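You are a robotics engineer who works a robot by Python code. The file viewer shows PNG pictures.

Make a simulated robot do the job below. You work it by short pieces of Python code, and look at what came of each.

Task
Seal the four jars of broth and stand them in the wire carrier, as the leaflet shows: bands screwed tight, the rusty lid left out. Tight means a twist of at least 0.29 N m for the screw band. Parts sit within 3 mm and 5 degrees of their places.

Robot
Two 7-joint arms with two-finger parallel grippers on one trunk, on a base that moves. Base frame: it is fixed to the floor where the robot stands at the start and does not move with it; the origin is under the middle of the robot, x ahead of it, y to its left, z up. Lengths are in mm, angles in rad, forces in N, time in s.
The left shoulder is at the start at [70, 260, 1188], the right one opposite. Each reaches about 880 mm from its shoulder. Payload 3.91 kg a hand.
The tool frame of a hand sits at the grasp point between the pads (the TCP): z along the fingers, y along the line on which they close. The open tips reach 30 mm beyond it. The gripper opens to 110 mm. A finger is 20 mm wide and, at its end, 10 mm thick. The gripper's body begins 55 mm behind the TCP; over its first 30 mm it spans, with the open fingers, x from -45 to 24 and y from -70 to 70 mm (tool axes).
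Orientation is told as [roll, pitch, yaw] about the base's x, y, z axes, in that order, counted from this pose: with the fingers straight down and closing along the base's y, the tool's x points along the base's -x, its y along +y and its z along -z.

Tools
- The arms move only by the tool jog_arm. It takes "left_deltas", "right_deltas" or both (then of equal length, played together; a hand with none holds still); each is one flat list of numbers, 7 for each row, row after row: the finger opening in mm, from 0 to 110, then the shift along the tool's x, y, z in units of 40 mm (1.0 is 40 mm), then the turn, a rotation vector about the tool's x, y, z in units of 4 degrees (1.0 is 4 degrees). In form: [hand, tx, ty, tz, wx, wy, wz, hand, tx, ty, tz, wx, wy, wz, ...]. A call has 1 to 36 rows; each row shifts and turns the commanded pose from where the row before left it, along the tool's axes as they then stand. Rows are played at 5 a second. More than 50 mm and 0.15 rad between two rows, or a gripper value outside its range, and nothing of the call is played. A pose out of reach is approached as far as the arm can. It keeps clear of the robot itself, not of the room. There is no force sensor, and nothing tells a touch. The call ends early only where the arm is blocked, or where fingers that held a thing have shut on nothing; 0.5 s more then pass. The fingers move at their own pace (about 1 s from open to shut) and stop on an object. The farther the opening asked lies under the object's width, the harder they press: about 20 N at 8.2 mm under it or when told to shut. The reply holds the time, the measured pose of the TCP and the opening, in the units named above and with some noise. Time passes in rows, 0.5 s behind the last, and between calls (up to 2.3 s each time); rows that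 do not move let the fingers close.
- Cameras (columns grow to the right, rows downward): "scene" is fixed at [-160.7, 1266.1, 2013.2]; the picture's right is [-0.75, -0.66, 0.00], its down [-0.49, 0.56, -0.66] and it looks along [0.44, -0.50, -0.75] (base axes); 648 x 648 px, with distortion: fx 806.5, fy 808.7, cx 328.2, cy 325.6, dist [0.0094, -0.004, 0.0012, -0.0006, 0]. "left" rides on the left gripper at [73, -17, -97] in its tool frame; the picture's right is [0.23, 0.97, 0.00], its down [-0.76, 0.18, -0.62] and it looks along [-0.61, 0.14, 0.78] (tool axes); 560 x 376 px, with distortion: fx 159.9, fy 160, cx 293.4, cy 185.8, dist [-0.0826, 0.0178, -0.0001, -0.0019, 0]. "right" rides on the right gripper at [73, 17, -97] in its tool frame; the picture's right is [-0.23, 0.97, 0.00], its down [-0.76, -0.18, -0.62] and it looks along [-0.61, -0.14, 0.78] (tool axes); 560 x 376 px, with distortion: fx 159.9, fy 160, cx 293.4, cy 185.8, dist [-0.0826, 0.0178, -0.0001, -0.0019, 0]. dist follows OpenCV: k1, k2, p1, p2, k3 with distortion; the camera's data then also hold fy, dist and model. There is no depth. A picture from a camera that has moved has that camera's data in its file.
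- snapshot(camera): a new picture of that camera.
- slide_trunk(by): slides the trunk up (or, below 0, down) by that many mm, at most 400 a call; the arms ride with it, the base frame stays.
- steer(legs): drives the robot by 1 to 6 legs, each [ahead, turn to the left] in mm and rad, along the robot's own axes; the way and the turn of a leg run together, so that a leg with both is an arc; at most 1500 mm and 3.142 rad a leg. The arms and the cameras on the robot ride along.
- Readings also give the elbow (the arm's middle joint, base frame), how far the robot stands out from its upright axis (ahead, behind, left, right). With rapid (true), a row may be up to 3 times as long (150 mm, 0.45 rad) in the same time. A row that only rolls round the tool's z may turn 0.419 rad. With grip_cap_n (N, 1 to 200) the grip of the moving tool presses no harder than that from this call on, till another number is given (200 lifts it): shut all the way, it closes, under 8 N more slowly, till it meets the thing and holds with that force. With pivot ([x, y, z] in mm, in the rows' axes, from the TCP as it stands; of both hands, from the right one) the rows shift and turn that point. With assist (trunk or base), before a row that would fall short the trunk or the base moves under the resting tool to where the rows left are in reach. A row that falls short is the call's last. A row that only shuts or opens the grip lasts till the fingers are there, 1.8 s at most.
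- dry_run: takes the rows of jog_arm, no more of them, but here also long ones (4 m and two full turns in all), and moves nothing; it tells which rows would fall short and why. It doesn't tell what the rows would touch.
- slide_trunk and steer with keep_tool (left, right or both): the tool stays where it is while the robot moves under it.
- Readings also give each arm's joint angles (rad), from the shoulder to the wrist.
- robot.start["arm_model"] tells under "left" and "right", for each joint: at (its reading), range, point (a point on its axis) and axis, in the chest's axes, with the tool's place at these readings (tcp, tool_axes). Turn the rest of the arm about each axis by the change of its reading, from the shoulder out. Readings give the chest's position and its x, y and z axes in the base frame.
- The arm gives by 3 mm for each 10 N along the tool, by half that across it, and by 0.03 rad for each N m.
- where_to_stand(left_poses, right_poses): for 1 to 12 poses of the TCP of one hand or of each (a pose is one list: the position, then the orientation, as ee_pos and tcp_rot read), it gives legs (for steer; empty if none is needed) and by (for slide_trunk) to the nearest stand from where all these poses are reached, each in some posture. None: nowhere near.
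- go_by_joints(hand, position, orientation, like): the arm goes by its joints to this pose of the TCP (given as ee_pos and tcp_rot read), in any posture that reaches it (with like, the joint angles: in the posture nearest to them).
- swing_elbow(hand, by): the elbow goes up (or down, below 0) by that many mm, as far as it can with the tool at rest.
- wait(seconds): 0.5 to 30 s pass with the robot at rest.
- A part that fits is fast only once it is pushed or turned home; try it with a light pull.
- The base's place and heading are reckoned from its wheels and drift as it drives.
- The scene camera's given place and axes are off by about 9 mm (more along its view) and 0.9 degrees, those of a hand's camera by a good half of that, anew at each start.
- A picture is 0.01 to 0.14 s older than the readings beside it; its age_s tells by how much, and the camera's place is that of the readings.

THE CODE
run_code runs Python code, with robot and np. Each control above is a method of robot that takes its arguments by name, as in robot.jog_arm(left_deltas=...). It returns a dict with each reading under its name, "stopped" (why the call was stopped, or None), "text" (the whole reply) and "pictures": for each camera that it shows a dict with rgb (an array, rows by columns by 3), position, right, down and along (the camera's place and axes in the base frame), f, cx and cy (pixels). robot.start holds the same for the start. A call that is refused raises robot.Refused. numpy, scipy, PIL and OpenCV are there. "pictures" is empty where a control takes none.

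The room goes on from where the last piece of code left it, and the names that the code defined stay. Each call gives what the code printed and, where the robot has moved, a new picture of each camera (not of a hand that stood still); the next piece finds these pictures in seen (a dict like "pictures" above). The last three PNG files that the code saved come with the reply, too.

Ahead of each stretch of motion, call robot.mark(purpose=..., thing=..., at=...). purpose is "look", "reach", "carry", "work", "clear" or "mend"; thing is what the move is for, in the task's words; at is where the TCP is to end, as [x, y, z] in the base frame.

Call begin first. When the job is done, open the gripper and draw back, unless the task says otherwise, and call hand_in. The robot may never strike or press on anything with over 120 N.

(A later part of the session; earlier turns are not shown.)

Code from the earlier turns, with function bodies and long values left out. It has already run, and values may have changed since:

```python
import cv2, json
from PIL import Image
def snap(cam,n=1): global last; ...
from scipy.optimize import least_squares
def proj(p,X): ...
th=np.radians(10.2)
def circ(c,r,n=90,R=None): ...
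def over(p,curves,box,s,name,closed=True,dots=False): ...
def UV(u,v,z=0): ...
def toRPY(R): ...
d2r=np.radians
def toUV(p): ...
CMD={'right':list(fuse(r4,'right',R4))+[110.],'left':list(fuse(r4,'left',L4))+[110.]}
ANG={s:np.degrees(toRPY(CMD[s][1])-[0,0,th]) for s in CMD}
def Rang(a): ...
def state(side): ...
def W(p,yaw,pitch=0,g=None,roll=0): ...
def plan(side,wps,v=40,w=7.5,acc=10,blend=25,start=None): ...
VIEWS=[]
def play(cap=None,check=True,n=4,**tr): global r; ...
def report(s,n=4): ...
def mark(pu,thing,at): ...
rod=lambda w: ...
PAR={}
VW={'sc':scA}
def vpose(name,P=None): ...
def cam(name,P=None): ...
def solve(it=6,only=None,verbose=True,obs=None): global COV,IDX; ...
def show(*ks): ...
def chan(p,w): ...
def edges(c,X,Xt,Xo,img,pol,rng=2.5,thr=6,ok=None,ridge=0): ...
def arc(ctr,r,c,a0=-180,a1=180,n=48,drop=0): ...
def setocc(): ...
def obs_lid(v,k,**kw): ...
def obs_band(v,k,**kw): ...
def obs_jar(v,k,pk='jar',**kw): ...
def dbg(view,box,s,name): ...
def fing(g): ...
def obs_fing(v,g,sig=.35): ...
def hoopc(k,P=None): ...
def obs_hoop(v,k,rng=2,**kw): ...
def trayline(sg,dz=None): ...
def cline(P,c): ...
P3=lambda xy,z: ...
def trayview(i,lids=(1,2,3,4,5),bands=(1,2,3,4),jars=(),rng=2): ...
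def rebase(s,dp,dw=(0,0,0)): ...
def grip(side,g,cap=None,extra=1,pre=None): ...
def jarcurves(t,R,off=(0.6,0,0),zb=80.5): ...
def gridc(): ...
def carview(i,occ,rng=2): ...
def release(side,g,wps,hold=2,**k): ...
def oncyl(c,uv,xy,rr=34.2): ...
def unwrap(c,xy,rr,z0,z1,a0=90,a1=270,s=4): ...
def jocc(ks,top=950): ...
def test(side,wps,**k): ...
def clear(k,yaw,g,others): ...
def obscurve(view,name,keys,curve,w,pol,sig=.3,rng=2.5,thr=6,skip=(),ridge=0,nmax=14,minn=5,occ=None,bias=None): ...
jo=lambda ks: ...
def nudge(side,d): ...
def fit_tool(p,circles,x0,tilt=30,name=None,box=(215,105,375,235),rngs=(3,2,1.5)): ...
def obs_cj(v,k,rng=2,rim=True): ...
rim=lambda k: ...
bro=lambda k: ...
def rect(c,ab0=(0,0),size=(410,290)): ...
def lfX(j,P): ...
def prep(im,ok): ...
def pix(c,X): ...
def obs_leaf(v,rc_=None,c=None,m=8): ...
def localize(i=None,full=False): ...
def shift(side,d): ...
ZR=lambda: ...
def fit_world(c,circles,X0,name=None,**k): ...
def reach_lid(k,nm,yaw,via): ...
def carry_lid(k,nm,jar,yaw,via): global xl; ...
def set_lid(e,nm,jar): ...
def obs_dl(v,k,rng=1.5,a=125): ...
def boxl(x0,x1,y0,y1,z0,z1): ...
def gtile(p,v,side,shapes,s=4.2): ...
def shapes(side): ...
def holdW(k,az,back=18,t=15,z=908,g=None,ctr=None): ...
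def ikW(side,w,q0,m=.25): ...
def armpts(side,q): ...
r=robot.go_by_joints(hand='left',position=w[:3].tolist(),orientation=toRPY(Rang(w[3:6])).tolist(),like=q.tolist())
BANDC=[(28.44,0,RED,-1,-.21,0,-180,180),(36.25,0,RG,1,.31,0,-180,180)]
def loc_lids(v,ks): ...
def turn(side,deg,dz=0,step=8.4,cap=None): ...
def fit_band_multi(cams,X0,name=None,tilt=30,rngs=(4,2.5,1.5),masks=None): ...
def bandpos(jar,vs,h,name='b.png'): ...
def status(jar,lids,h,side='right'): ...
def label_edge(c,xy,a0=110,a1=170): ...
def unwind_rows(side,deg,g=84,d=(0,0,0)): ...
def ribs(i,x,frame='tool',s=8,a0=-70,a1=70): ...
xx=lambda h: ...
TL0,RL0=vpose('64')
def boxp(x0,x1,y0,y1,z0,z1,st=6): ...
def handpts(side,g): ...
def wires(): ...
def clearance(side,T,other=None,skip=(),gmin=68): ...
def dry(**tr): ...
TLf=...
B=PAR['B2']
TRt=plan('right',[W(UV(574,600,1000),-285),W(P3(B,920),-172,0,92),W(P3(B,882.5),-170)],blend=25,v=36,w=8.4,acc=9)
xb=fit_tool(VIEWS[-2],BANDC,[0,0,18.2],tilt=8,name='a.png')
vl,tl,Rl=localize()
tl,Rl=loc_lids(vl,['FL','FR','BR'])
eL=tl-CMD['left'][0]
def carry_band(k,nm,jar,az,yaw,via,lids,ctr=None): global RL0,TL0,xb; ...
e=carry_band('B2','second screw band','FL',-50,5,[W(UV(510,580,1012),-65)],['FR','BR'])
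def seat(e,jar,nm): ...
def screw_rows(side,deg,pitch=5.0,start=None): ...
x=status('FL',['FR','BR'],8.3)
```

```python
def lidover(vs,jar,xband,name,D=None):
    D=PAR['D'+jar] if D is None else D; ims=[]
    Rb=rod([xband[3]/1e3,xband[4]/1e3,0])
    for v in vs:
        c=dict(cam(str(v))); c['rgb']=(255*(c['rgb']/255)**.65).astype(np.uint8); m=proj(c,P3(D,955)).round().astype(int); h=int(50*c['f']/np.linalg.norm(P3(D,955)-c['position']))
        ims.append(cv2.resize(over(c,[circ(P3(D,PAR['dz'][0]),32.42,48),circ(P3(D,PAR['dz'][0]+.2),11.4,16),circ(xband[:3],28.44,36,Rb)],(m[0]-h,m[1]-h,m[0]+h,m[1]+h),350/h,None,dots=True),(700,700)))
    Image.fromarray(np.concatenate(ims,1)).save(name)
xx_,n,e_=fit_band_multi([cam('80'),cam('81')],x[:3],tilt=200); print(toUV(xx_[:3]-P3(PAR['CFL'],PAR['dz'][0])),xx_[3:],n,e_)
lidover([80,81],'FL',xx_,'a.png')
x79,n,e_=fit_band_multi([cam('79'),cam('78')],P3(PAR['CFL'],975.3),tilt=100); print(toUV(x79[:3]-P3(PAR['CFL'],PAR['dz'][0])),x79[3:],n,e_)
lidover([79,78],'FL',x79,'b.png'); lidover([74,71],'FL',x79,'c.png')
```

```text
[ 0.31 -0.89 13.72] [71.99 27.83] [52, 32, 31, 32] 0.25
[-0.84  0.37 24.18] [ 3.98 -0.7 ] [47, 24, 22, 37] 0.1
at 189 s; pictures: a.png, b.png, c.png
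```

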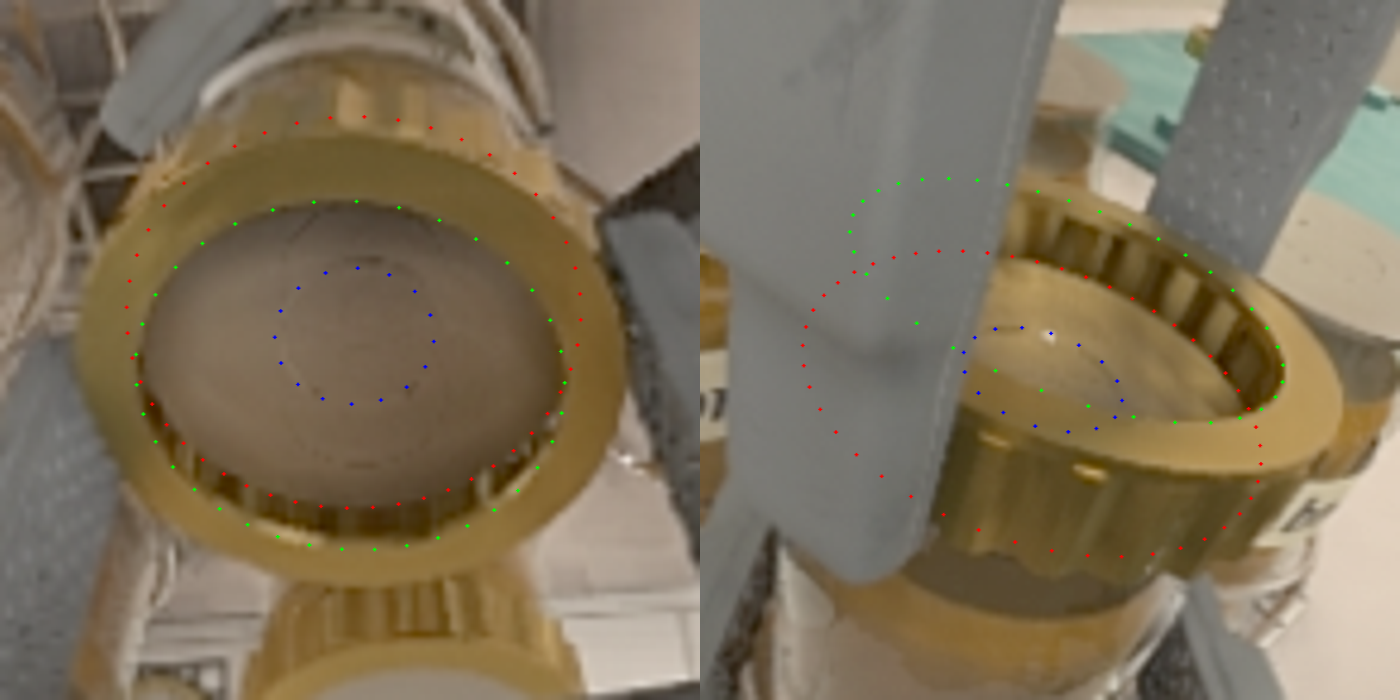

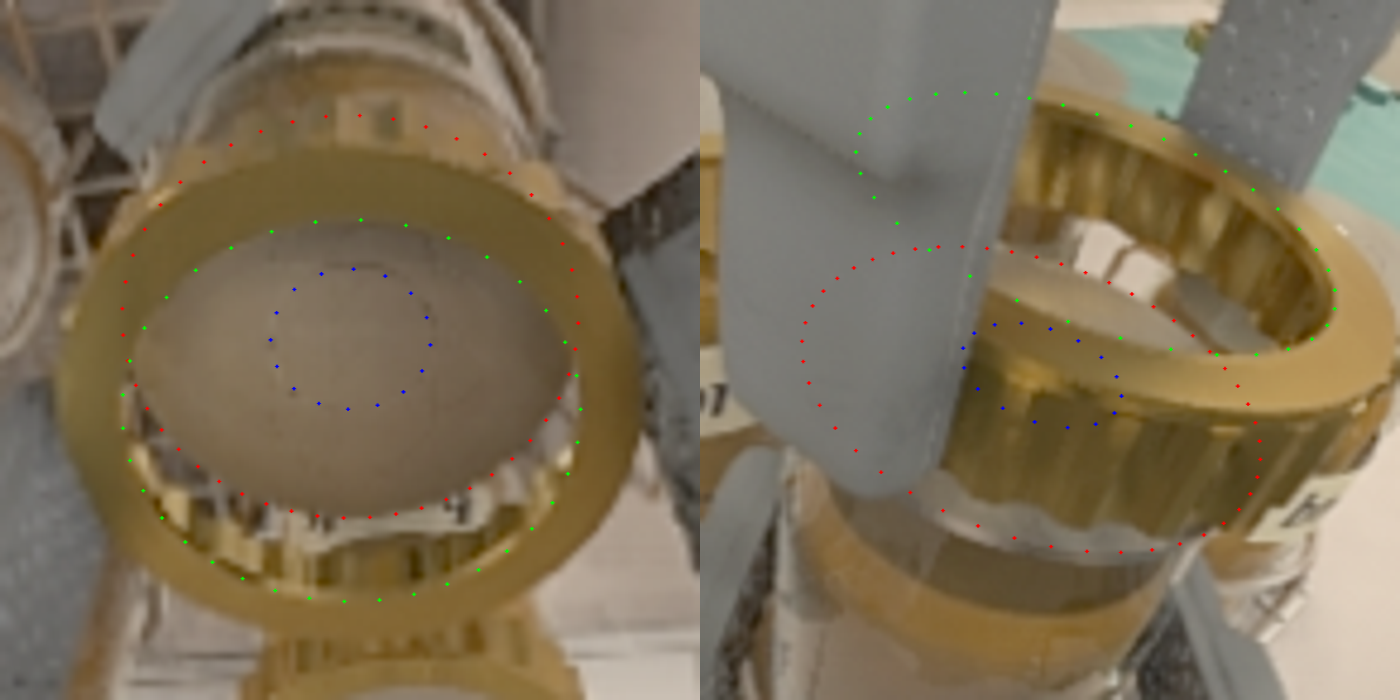

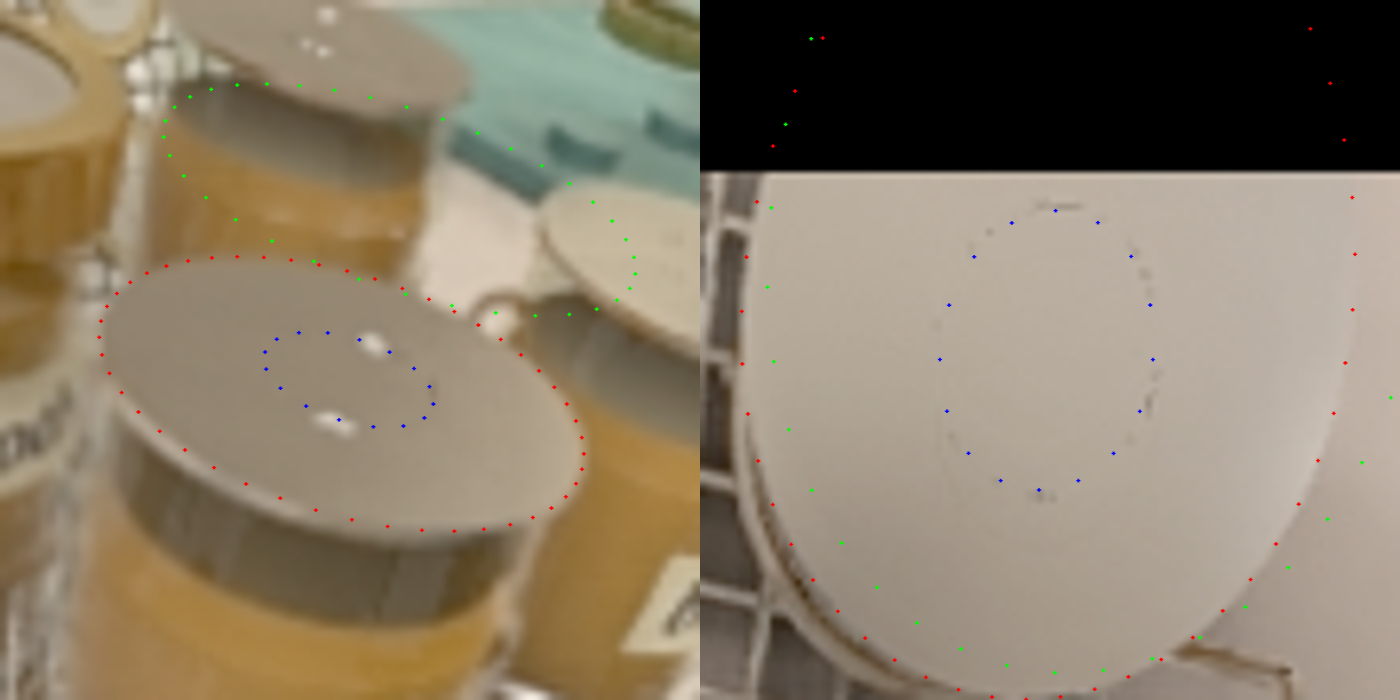

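```python
def fit_lid(vas,X0):
    x=np.array(X0[:2],float)
    for rng in (2,1.3):
        E=[]
        for v,a0,a1 in vas:
            c=cam(str(v)); E.append((c,a0,a1,edges(c,*arc(P3(x,PAR['dz'][0]),32.42,c,a0,a1,40),chan(c,[.3,.3,.4]),0,rng,5)))
        f=lambda x:np.concatenate([((proj(c,arc(P3(x,PAR['dz'][0]),32.42,c,a0,a1,40)[0])-uv)*nn).sum(1)[g]/.3 for c,a0,a1,(g,uv,nn) in E])
        x=least_squares(f,x,loss='cauchy',f_scale=1.5).x
    return x
Cj=PAR['CFL']
for vas in ([(79,-65,65)],[(79,-65,65),(78,-40,15)],[(80,-60,60)],[(80,-60,60),(81,-50,15)]): D=fit_lid(vas,Cj); print(vas,toUV(P3(D-Cj,0)))
print('first jar',toUV(P3(fit_lid([(49,-65,65)],PAR['CBL'])-PAR['CBL'],0)))
mark('mend','second screw band',P3(Cj,977))
play(cap=12,right=np.array([shift('right',UV(0,0,4)),shift('right',UV(0,.1,8)),shift('right',UV(0,.4,11)),shift('right',UV(0,.5,12))]))
def hover(jar,lids,h,la=(-45,15)):
    vr,t,R=localize(); t,R=loc_lids(vr,lids); report('left'); vl,tl,Rl=localize()
    xq,n,e_=fit_band_multi([cam(vr),cam(vl)],P3(PAR['C'+jar],PAR['dz'][0]+h),tilt=200,rngs=(6,4,2.5,1.5)); D=fit_lid([(vr,-60,60)],PAR['C'+jar])
    ax=rod([xq[3]/1e3,xq[4]/1e3,0])[:,2]; e=xq[:3]-13*ax-P3(D,PAR['dz'][0]-13)
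    print('true-cmd',toUV(t-CMD['right'][0]),'lid-Cj',toUV(P3(D-PAR['C'+jar],0)),'band axis - lid',toUV(e),'tilt',xq[3:],e_); lidover([vr,vl],jar,xq,'a.png',D); return e
e=hover('FL',['FR','BR'],21)
```

```text
[(79, -65, 65)] [-0.14  0.33  0.  ]
[(79, -65, 65), (78, -40, 15)] [-0.15  0.42  0.  ]
[(80, -60, 60)] [-0.27  1.39  0.  ]
[(80, -60, 60), (81, -50, 15)] [-0.32  1.26  0.  ]
first jar [-0.15 -0.5   0.  ]
#82 right t 189.8 uv [474.43 799.93 987.57] err [-0.63  0.69  0.01] mrad [-0.37 -2.77 -1.82] g 72.3 
    q [ 1.78 -0.23 -2.08  1.37 -1.06  0.31 -2.71] elb [ 496.  579. 1350.] cz 1287.1
loc 82 0 corr [0. 0. 0. 0. 0. 0.] true-cmd uv [-0.5   0.79  0.01] [-0.37 -2.77 -1.82]
  with lids [-0.62 -0.63  0.2  -0.27  0.14 -0.35]
#83 left t 189.8 uv [463.38 813.21 912.31] err [ 0.17  0.63 -0.35] mrad [ 1.58 -0.59  4.09] g 67.2 
    q [ 0.78  0.73 -1.41  1.7  -0.17  0.24 -2.31] elb [  93. 1092. 1075.] cz 1287.1
loc 83 6 corr [-0.38 -0.45 -0.02 -0.09 -0.   -0.3 ] true-cmd uv [-0.18  0.21 -0.37] [ 1.49 -0.59  3.79]
true-cmd [-1.22  0.28  0.21] lid-Cj [ 1.71 -1.01  0.  ] band axis - lid [-1.84  1.74 21.84] tilt [69.79 24.63] 0.18
at 190 s; pictures: scene, right, a.png
```

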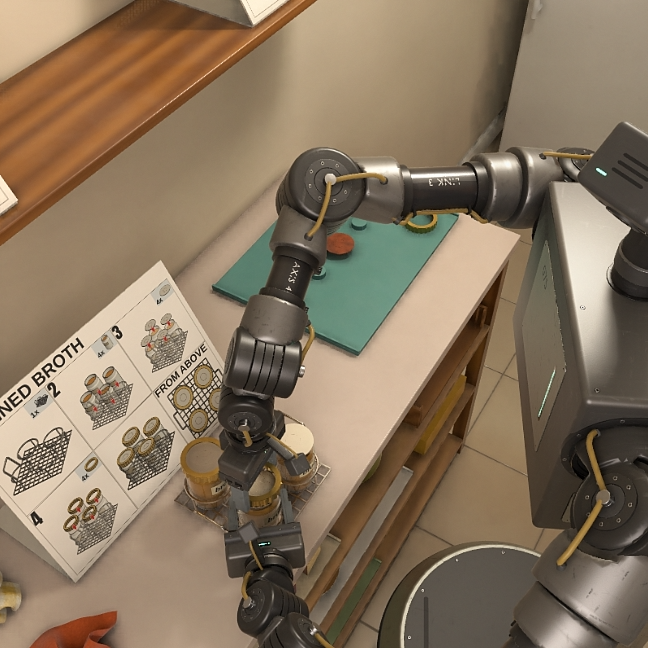

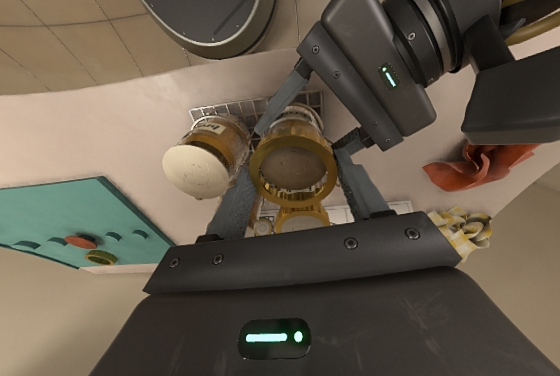

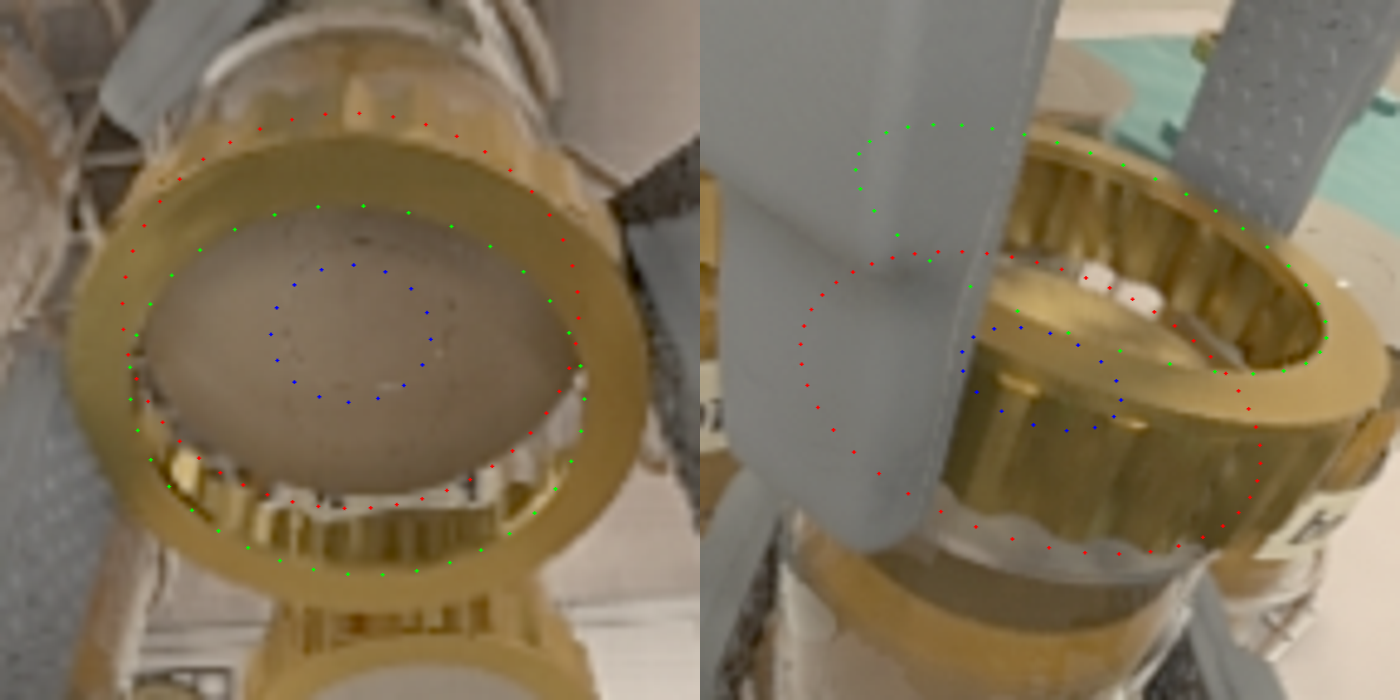

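```python
def plane_view(v,ctr,z,h=45,s=7,circs=()):
    c=cam(str(v)) if not isinstance(v,dict) else v; g=np.arange(h,-h,-1/s); U,V=np.meshgrid(g,g,indexing='ij'); X=P3(ctr,z)+U.reshape(-1,1)*UV(1,0)+V.reshape(-1,1)*UV(0,1)
    uv=proj(c,X).reshape(*U.shape,2).astype(np.float32); im=cv2.remap((255*(c['rgb']/255)**.65).astype(np.uint8),uv[...,0],uv[...,1],cv2.INTER_CUBIC)
    for (du,dv,rr),col in zip(circs,[(255,0,0),(0,0,255),(0,255,0)]):
        for a in np.linspace(0,2*np.pi,60,endpoint=False): cv2.circle(im,(int(round((h-dv-rr*np.sin(a))*s*16)),int(round((h-du-rr*np.cos(a))*s*16))),18,col,-1,cv2.LINE_AA,4)
    return im
z=PAR['dz'][0]; cs=[(-.2,.35,32.42)]
Image.fromarray(np.concatenate([np.concatenate([plane_view(v,Cj,z,circs=cs) for v in vs],1) for vs in ((79,78),(82,83))])).save('a.png')
```

```text
at 190 s; pictures: a.png
```

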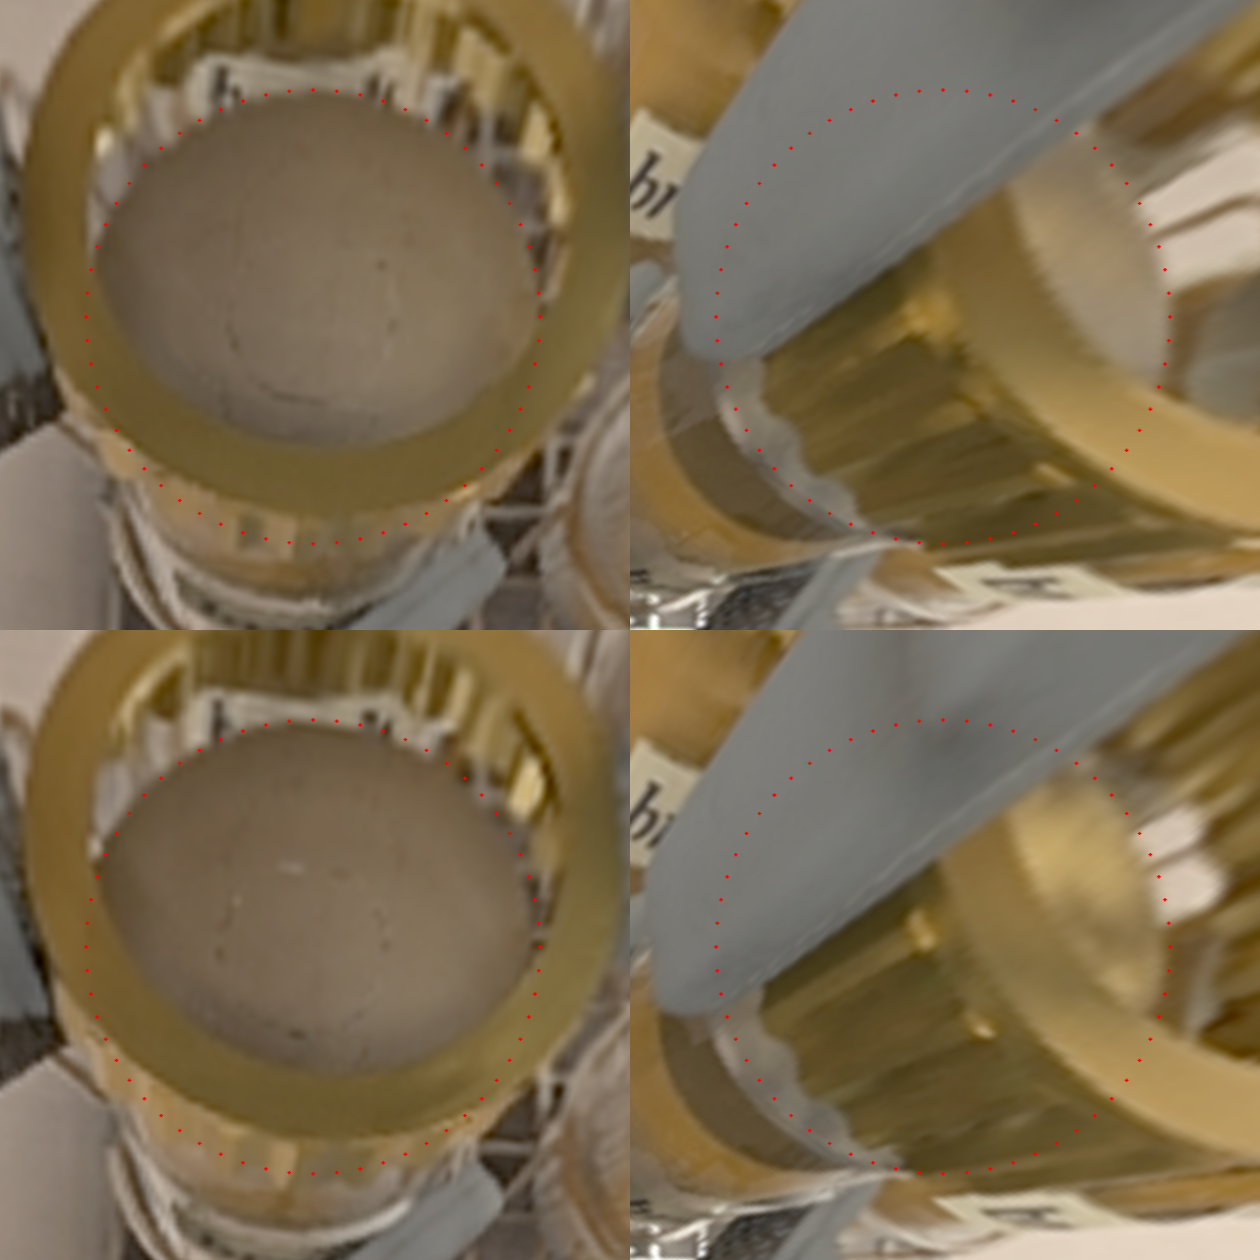

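```python
for vas in ([(82,-60,60)],[(82,-60,60),(83,-35,10)]): D=fit_lid(vas,Cj+UV(-.7,1.4)[:2]); print(vas,toUV(P3(D-Cj,0)))
xq,n,e_=fit_band_multi([cam('82'),cam('83')],P3(Cj,973),tilt=200,rngs=(6,4,2.5,1.5)); ax=rod([xq[3]/1e3,xq[4]/1e3,0])[:,2]
print('top',toUV(xq[:3]-P3(Cj,z)),'bottom',toUV(xq[:3]-16*ax-P3(Cj,z)))
trayview(27,lids=(2,3),bands=(1,2,4)); trayview(32,lids=(3,4,5),bands=(2,3,4)); trayview(43,lids=(),bands=(1,2)); solve(3,only=['v27','v32','v43'])
cs=[(0,0,33),(0,0,37)]
Image.fromarray(np.concatenate([np.concatenate([plane_view(v,PAR[k],848.4,circs=cs) for v,k in vs],1) for vs in (((27,'B1'),(32,'B2')),((32,'B4'),(43,'B1')))])).save('a.png')
```

```text
[(82, -60, 60)] [-0.29  1.5   0.  ]
[(82, -60, 60), (83, -35, 10)] [-0.26  1.37  0.  ]
top [ 0.06 -0.23 21.76] bottom [-0.14  0.93  5.81]
rms 0.342 544 step 0.05
at 190 s; pictures: a.png
```

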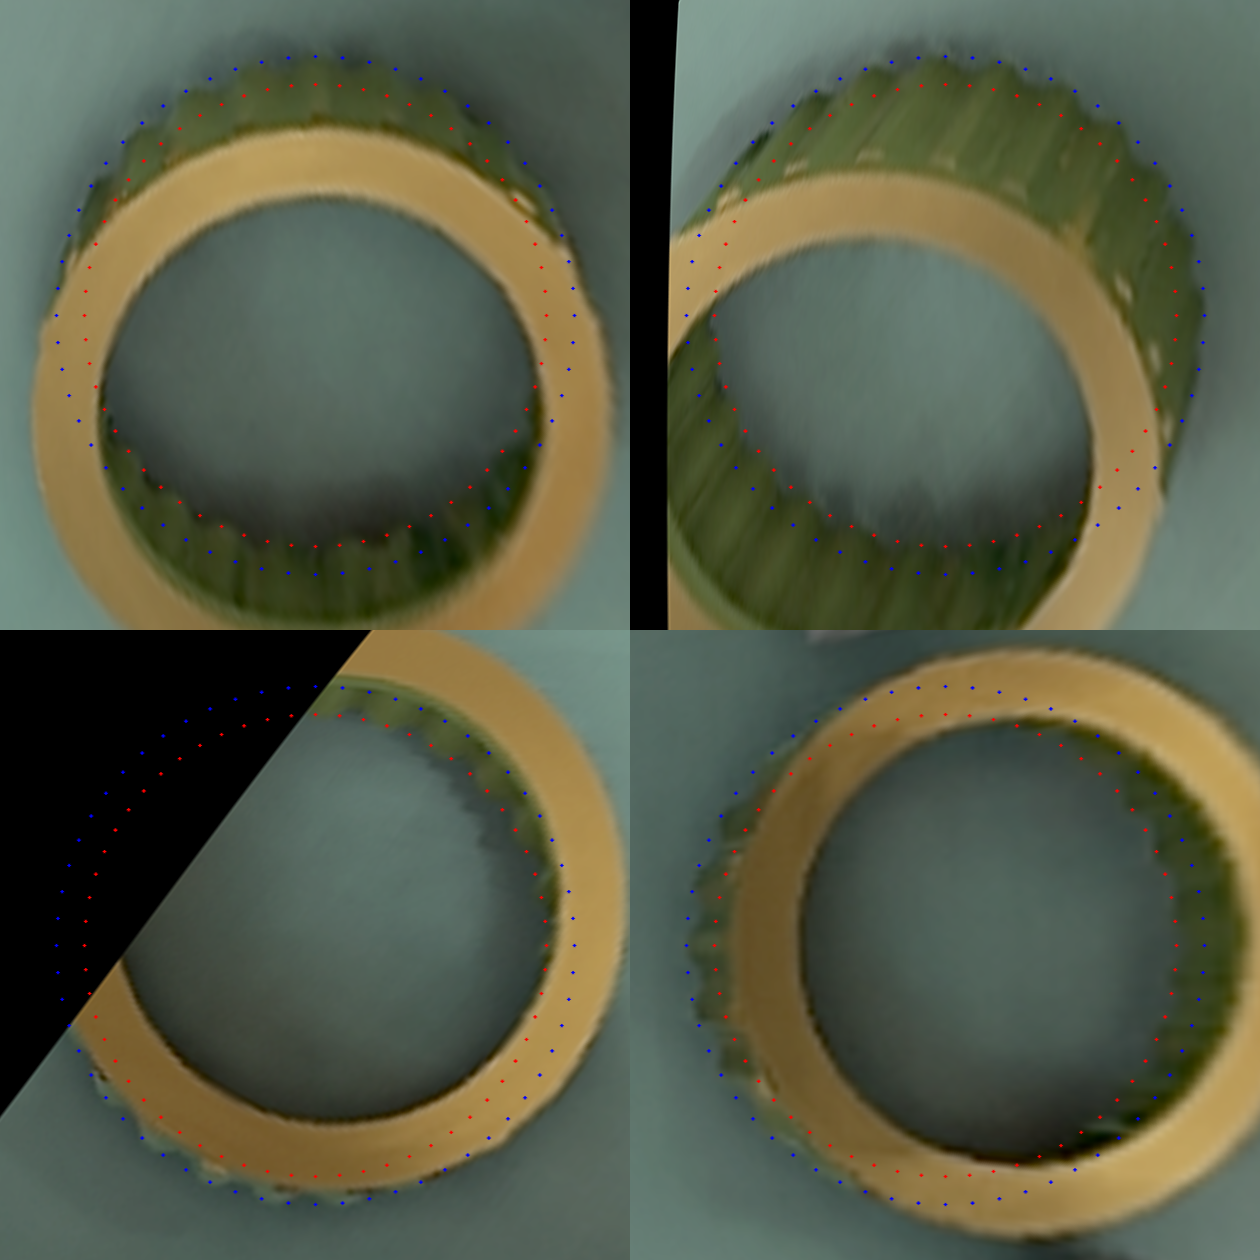

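```python
def xform(side,pivot,w,d,base=None):
    a=(state(side) if base is None else base).copy(); Q=rod(np.array(w,float)); R=Q@Rang(a[3:6]); a[:3]=pivot+Q@(a[:3]-pivot)+d
    an=np.degrees(toRPY(R)-[0,0,th]); an[2]+=360*np.round((a[5]-an[2])/360); a[3:6]=an; return a
def bottom(xq): return xq[:3]-16*rod([xq[3]/1e3,xq[4]/1e3,0])[:,2]
def band_to(xq,jar,uvz,tilt_uv,side='right'):
    """hand pose that puts the band's lower opening at uvz (from the jar axis, lid top) with the given tilt vector (mrad, about u and v)"""
    b=bottom(xq); return xform(side,b,(UV(*tilt_uv)-np.r_[xq[3:],0])/1e3,P3(PAR['C'+jar],PAR['dz'][0])+UV(*uvz)-b)
def inhand(xq,v):
    t,R=vpose(str(v)); return R.T@(xq[:3]-t),R.T@rod([xq[3]/1e3,xq[4]/1e3,0])[:,2]
def fit_band_multi(cams,X0,name=None,tilt=30,rngs=(4,2.5,1.5)):
    x=np.r_[X0,0,0][:5].astype(float); t0_=x[3:].copy()
    def cur(x,c,r_,a0,a1):
        X,Xt,Xo=arc(x[:3],r_,c,a0,a1,60); R=rod([x[3]/1e3,x[4]/1e3,0]); return [(A-x[:3])@R.T+x[:3] for A in (X,Xt,Xo)]
    sp=[(c,r_,a0,a1,pol) for c in cams for r_,a0,a1,pol in ((28.44,75,285,-1),(36.25,-100,100,1))]
    def vis(c,X):
        ok=np.ones(len(X),bool); Q=X[:,None]+(c['position']-X)[:,None]/np.linalg.norm(c['position']-X,axis=1)[:,None,None]*np.arange(3,140,2)[None,:,None]
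        for o in cams:
            if o is c or 'side' not in o: continue
            q=(Q-o['tcp'])@o['R']; ay=np.abs(q[...,1]); ok&=~((np.abs(q[...,0])<11.5)&(ay>o['g']/2-.5)&(ay<o['g']/2+np.where(q[...,2]<11,16,11))&(q[...,2]<31)).any(1)
        return ok
    for rng in rngs:
        E=[edges(c,*cur(x,c,r_,a0,a1),chan(c,[.6,.4,-1.2]),pol,rng,4,vis(c,cur(x,c,r_,a0,a1)[0])) for c,r_,a0,a1,pol in sp]
        f=lambda x:np.concatenate([(((proj(c,cur(x,c,r_,a0,a1)[0])-uv)*nn).sum(1))[g]/.3 for (c,r_,a0,a1,pol),(g,uv,nn) in zip(sp,E)]+[np.repeat((x[3:]-t0_)/tilt/3,9)])
        o=least_squares(f,x,loss='cauchy',f_scale=1.5,x_scale=[1,1,1,20,20]); x=o.x
    if name:
        ims=[]
        for c in cams:
            m=proj(c,x[:3]).round().astype(int); h=int(48*c['f']/np.linalg.norm(x[:3]-c['position'])*1.15); ims.append(cv2.resize(over(c,[cur(x,c,r_,a0,a1)[0][::2] for c2,r_,a0,a1,pol in sp if c2 is c],(m[0]-h,m[1]-h,m[0]+h,m[1]+h),300/h,None,dots=True),(600,600)))
        Image.fromarray(np.concatenate(ims,1)).save(name)
    return x,[int(e[0].sum()) for e in E],round(.3*float(np.sqrt(np.median(o.fun**2))),2)
def look(jar,lids,D0,other='left'):
    global IH,xq,D
    vr,t,R=localize(); t,R=loc_lids(vr,lids); report(other); vl,tl,Rl=localize()
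    n_=R@IH[1]; xq,n,e_=fit_band_multi([cam(vr),cam(vl)],np.r_[t+R@IH[0],-n_[1]*1e3,n_[0]*1e3],tilt=200,rngs=(4,2.5,1.5)); IH=inhand(xq,vr)
    D=fit_lid([(vr,-60,60)],D0); Cz=P3(PAR['C'+jar],PAR['dz'][0])
    print('>> true-cmd',toUV(t-VW[vr]['cmd'][0]),'lid',toUV(P3(D,0)-P3(Cz,0))[:2],'band bottom',toUV(bottom(xq)-Cz),'tilt uv',toUV(np.r_[xq[3:],0])[:2],'in hand',IH[0],IH[1][:2]*1e3,e_); lidover([vr,vl],jar,xq,'a.png',D)
xq=fit_band_multi([cam('82'),cam('83')],xq,tilt=200)[0]; IH=inhand(xq,82); print(toUV(np.r_[xq[3:],0]),IH)
T=plan('right',[band_to(xq,'FL',(-.3,3.2,6),(-75,0)),band_to(xq,'FL',(-.3,3.4,1.0),(-75,0))],v=4,w=2.6,acc=2,blend=2); print(len(T),clearance('right',T,np.array([state('left')]),skip=['FL']))
play(right=T); look('FL',['FR','BR'],D)
```

```text
[73.18 13.09  0.  ] (array([-0.42, -0.68, 14.72]), array([-0.01, -0.08, -1.  ]))
7 {'FR': (16.4, 0.5), 'BR': (61.3, 0.5), 'BL': (51.4, 7.0), 'wire': (50.1, 7.0), 'top': (103.3, 7.0), 'leaf': (192.3, 0.5), 'hand': (12.4, 7.0)}
#84 right t 191.6 uv [474.64 806.16 982.98] err [0.21 0.11 0.46] mrad [ 2.82 -2.39 -0.58] g 72.3 
    q [ 1.78 -0.38 -2.18  1.16 -1.15  0.49 -2.81] elb [ 457.  618. 1338.] cz 1287.1
loc 84 0 corr [0. 0. 0. 0. 0. 0.] true-cmd uv [0.23 0.07 0.46] [ 2.82 -2.39 -0.58]
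  with lids [-0.56 -0.23 -0.07  0.01  0.1  -0.31]
#85 left t 191.6 uv [463.34 813.14 912.36] err [ 0.14  0.55 -0.29] mrad [ 1.3  -0.78  3.82] g 67.2 
    q [ 0.78  0.73 -1.41  1.7  -0.17  0.25 -2.31] elb [  93. 1092. 1075.] cz 1287.1
loc 85 5 corr [-0.33 -0.3  -0.07 -0.05  0.09 -0.14] true-cmd uv [-0.14  0.28 -0.37] [ 1.25 -0.69  3.68]
>> true-cmd [-0.36 -0.06  0.39] lid [-0.35  0.79] band bottom [0.51 3.2  1.2 ] tilt uv [-75.24   5.56] in hand [-0.46 -0.56 14.73] [-15.09 -72.07] 0.19
at 192 s; pictures: scene, right, a.png
```

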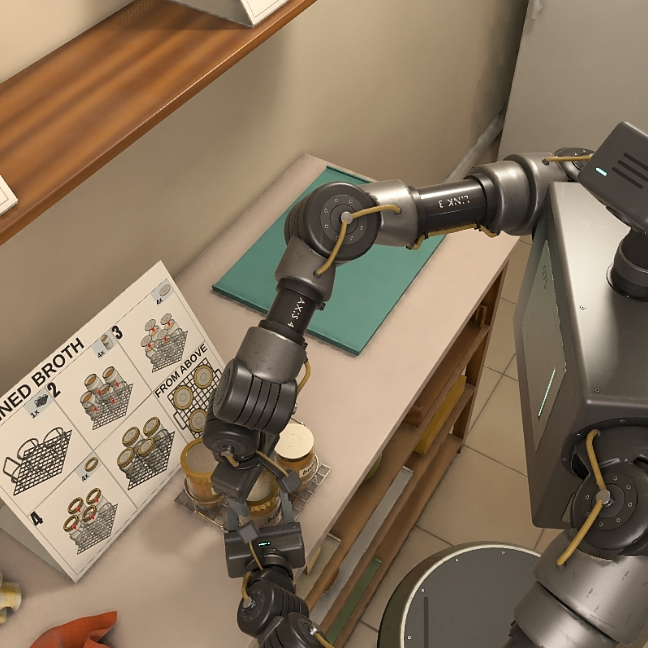

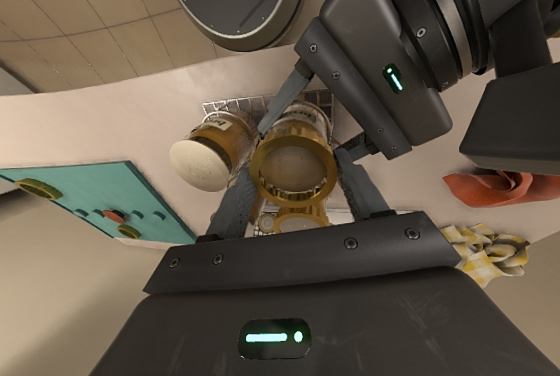

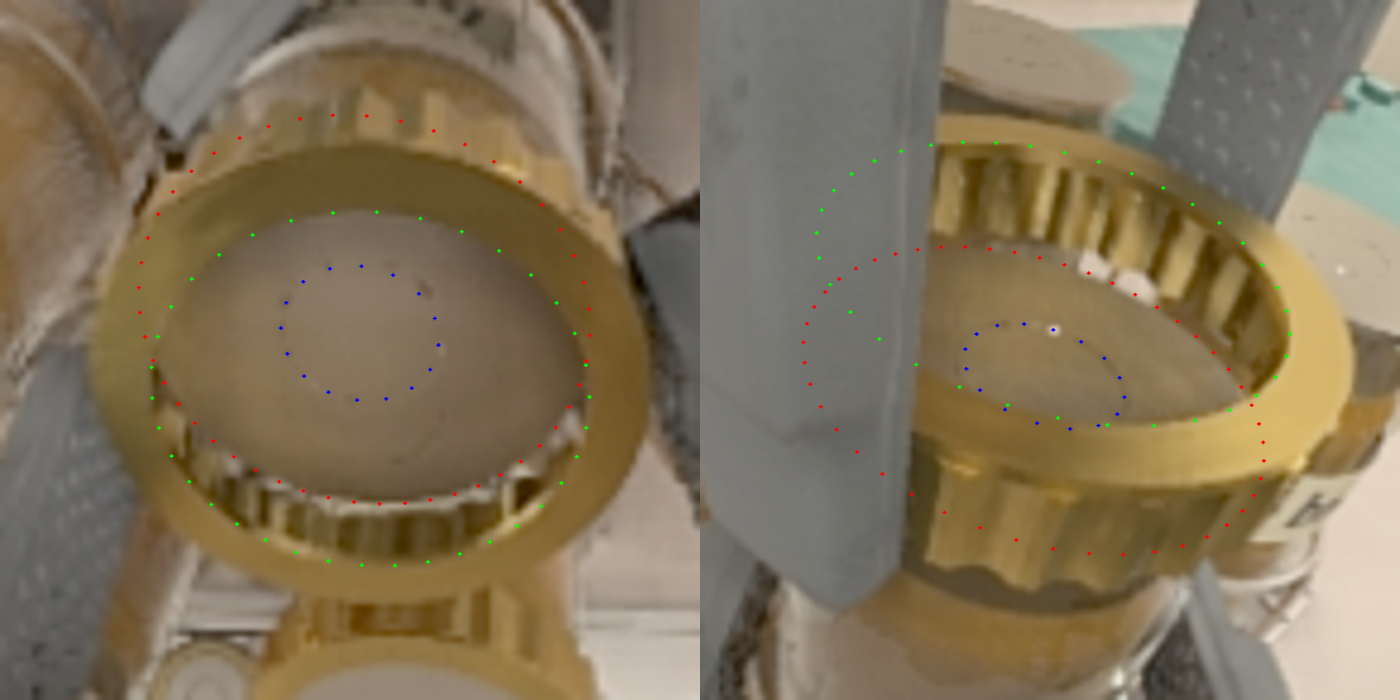

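```python
T=np.array([band_to(xq,'FL',p,(t_,0)) for p,t_ in [((0,2.4,.9),-75),((-.2,1.2,.6),-75),((-.2,.2,.4),-75),((-.2,-.1,-.4),-75),((-.2,-.3,-1.6),-75),((-.2,-.45,-3),-72),((-.2,-.45,-4.5),-65)]])
play(right=T); look('FL',['FR','BR'],Cj+UV(-.2,-.6)[:2])
```

```text
#86 right t 193.3 uv [473.52 803.6  977.16] err [-0.27  1.45  0.31] mrad [-1.91 -7.13  0.55] g 72.3 
    q [ 1.77 -0.37 -2.18  1.18 -1.14  0.46 -2.79] elb [ 461.  615. 1336.] cz 1287.1
loc 86 0 corr [0. 0. 0. 0. 0. 0.] true-cmd uv [-0.01  1.47  0.31] [-1.91 -7.13  0.55]
  with lids [-0.56 -0.33  0.07 -0.1   0.02 -0.31]
#87 left t 193.3 uv [463.34 813.17 912.36] err [ 0.14  0.58 -0.3 ] mrad [ 1.55 -0.89  4.6 ] g 67.2 
    q [ 0.78  0.73 -1.41  1.7  -0.17  0.25 -2.31] elb [  93. 1092. 1075.] cz 1287.1
loc 87 5 corr [-0.3  -0.42 -0.1   0.03  0.13 -0.33] true-cmd uv [-0.13  0.18 -0.4 ] [ 1.58 -0.76  4.27]
>> true-cmd [-0.61  1.25  0.38] lid [-0.08  1.04] band bottom [ 0.01  0.49 -4.69] tilt uv [-65.01  -4.36] in hand [-0.76 -0.85 14.97] [-14.21 -77.61] 0.21
at 193 s; pictures: scene, right, a.png
```

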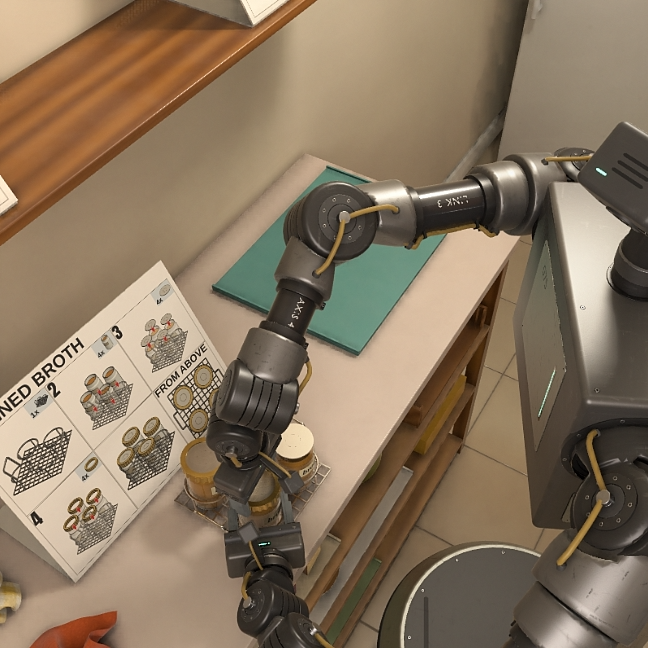

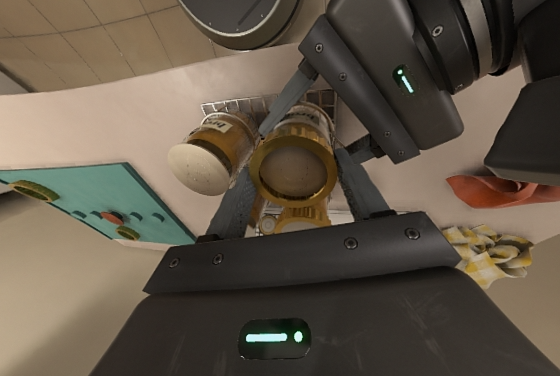

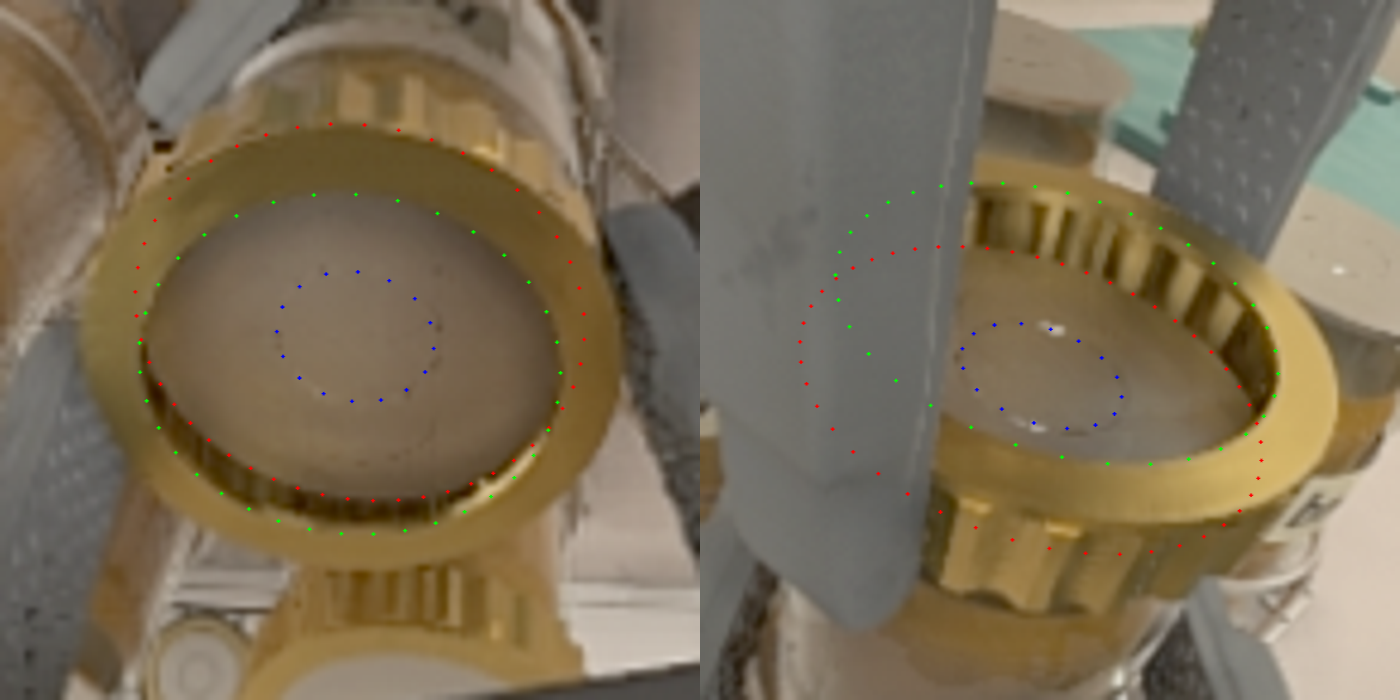

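```python
T=np.array([band_to(xq,'FL',p,(t_,0)) for p,t_ in [((0,.5,-5),-45),((-.1,.5,-5.6),-20),((-.1,.45,-6.4),0),((-.1,.4,-7.5),0),((-.1,.4,-8.6),0)]])
play(right=T); look('FL',['FR','BR'],Cj+UV(-.2,.5)[:2])
```

```text
#88 right t 194.7 uv [473.47 801.11 973.84] err [-0.27  1.01  0.78] mrad [ 6.88 -0.94  0.41] g 72.2 
    q [ 1.77 -0.3  -2.13  1.28 -1.09  0.36 -2.74] elb [ 482.  600. 1340.] cz 1287.2
loc 88 0 corr [0. 0. 0. 0. 0. 0.] true-cmd uv [-0.09  1.04  0.78] [ 6.88 -0.94  0.41]
  with lids [-0.22 -0.33  0.57 -0.32 -0.18 -0.14]
#89 left t 194.7 uv [463.12 812.86 912.17] err [-0.03  0.24 -0.49] mrad [ 0.09 -1.79  3.09] g 67.2 
    q [ 0.78  0.73 -1.41  1.7  -0.17  0.25 -2.31] elb [  93. 1092. 1075.] cz 1287.2
loc 89 5 corr [-0.31 -0.2   0.01  0.12  0.03 -0.09] true-cmd uv [-0.33  0.1  -0.48] [ 0.21 -1.76  3.  ]
>> true-cmd [-0.36  0.75  1.36] lid [ 2.25 -0.03] band bottom [ 0.07  0.44 -7.72] tilt uv [0.97 1.55] in hand [-0.81 -0.5  14.95] [-12.11 -68.91] 0.23
at 195 s; pictures: scene, right, a.png
```

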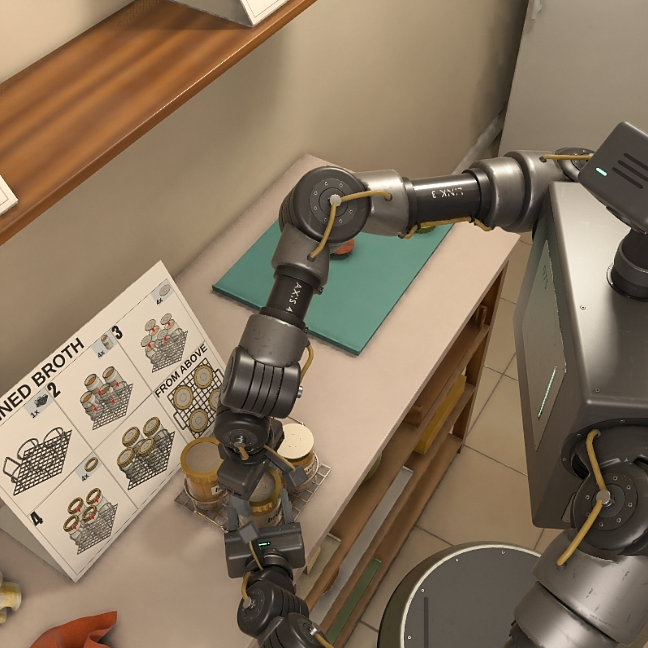

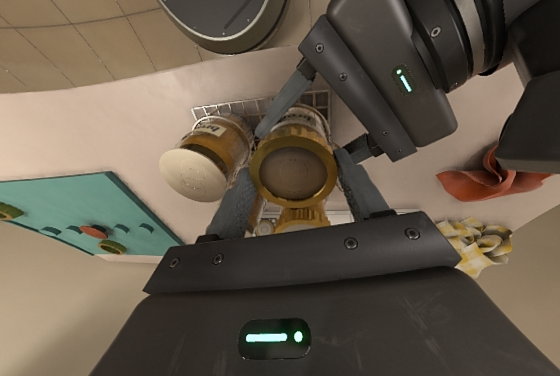

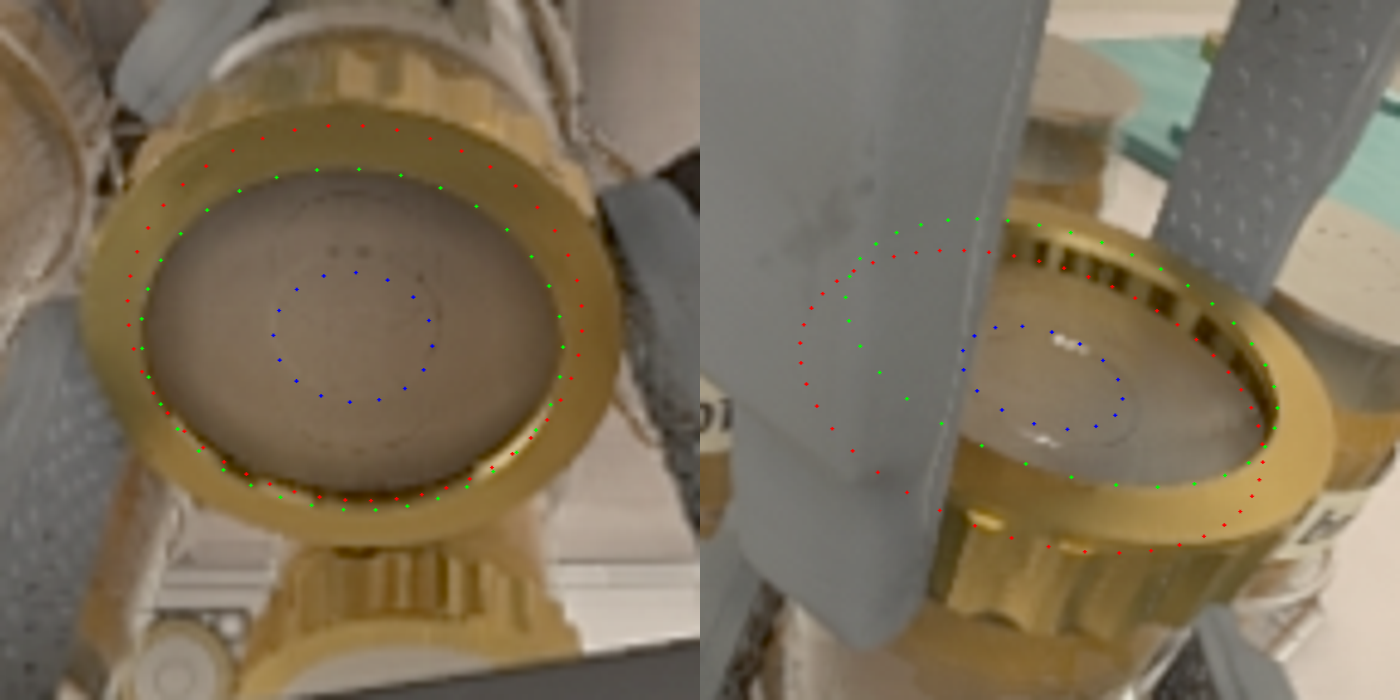

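```python
n=24; wts=np.ones(n); wts[0]=wts[-1]=.5; f=np.cumsum(wts)/wts.sum(); T=[]; a=state('right'); piv=CMD['right'][0]+CMD['right'][1]@IH[0]; fp=0
for fi in f:
    a=xform('right',piv,[0,0,-d2r(190)*(fi-fp)],np.array([0,0,-2.0*(fi-fp)]),base=a); T.append(a); fp=fi
T=np.array(T); print(clearance('right',T,np.array([state('left')]),skip=['FL'],gmin=72))
mark('work','second screw band',T[-1,:3]); play(right=T); x=status('FL',['FR','BR'],5.7)
```

```text
{'FR': (7.3, 22.0), 'BR': (46.5, 19.0), 'BL': (7.9, 13.5), 'wire': (42.5, 5.0), 'top': (94.7, 24.0), 'leaf': (156.4, 14.0), 'hand': (12.5, 3.5)}
#90 right t 199.8 uv [474.9  797.77 971.46] err [-0.65  0.79  0.4 ] mrad [-5.25  0.9  -4.73] g 72.2 
    q [ 1.62 -0.14 -1.86  1.38 -1.23  0.08  0.51] elb [ 524.  557. 1297.] cz 1286.6
loc 90 0 corr [0. 0. 0. 0. 0. 0.] true-cmd uv [-0.5   0.89  0.4 ] [-5.25  0.9  -4.73]
  with lids [ 0.85 -0.52  0.04 -0.21  0.1   0.76]
TURNER true-cmd [0.25 0.22 0.44] [-5.46  1.   -3.97] yaw -185.02824001373864
#91 left t 199.8 uv [463.87 812.42 912.98] err [ 0.79 -0.06  0.32] mrad [-0.36  0.43  3.47] g 67.2 
    q [ 0.78  0.73 -1.41  1.7  -0.17  0.24 -2.31] elb [  94. 1090. 1078.] cz 1286.6
loc 91 6 corr [-0.7  -0.15 -0.59  0.62  0.82 -0.22] true-cmd uv [ 0.05 -0.22 -0.26] [0.26 1.25 3.25]
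HOLDER moved [ 0.26 -0.53  0.02] [-0.89  1.65  0.  ]
BAND FL [ 0.8  -0.28  5.63] tilt [-1.33  3.57] [53, 42, 38, 34] 0.11
band in hand [-0.66 -0.52 14.68]
at 200 s; pictures: scene, right, b.png
```

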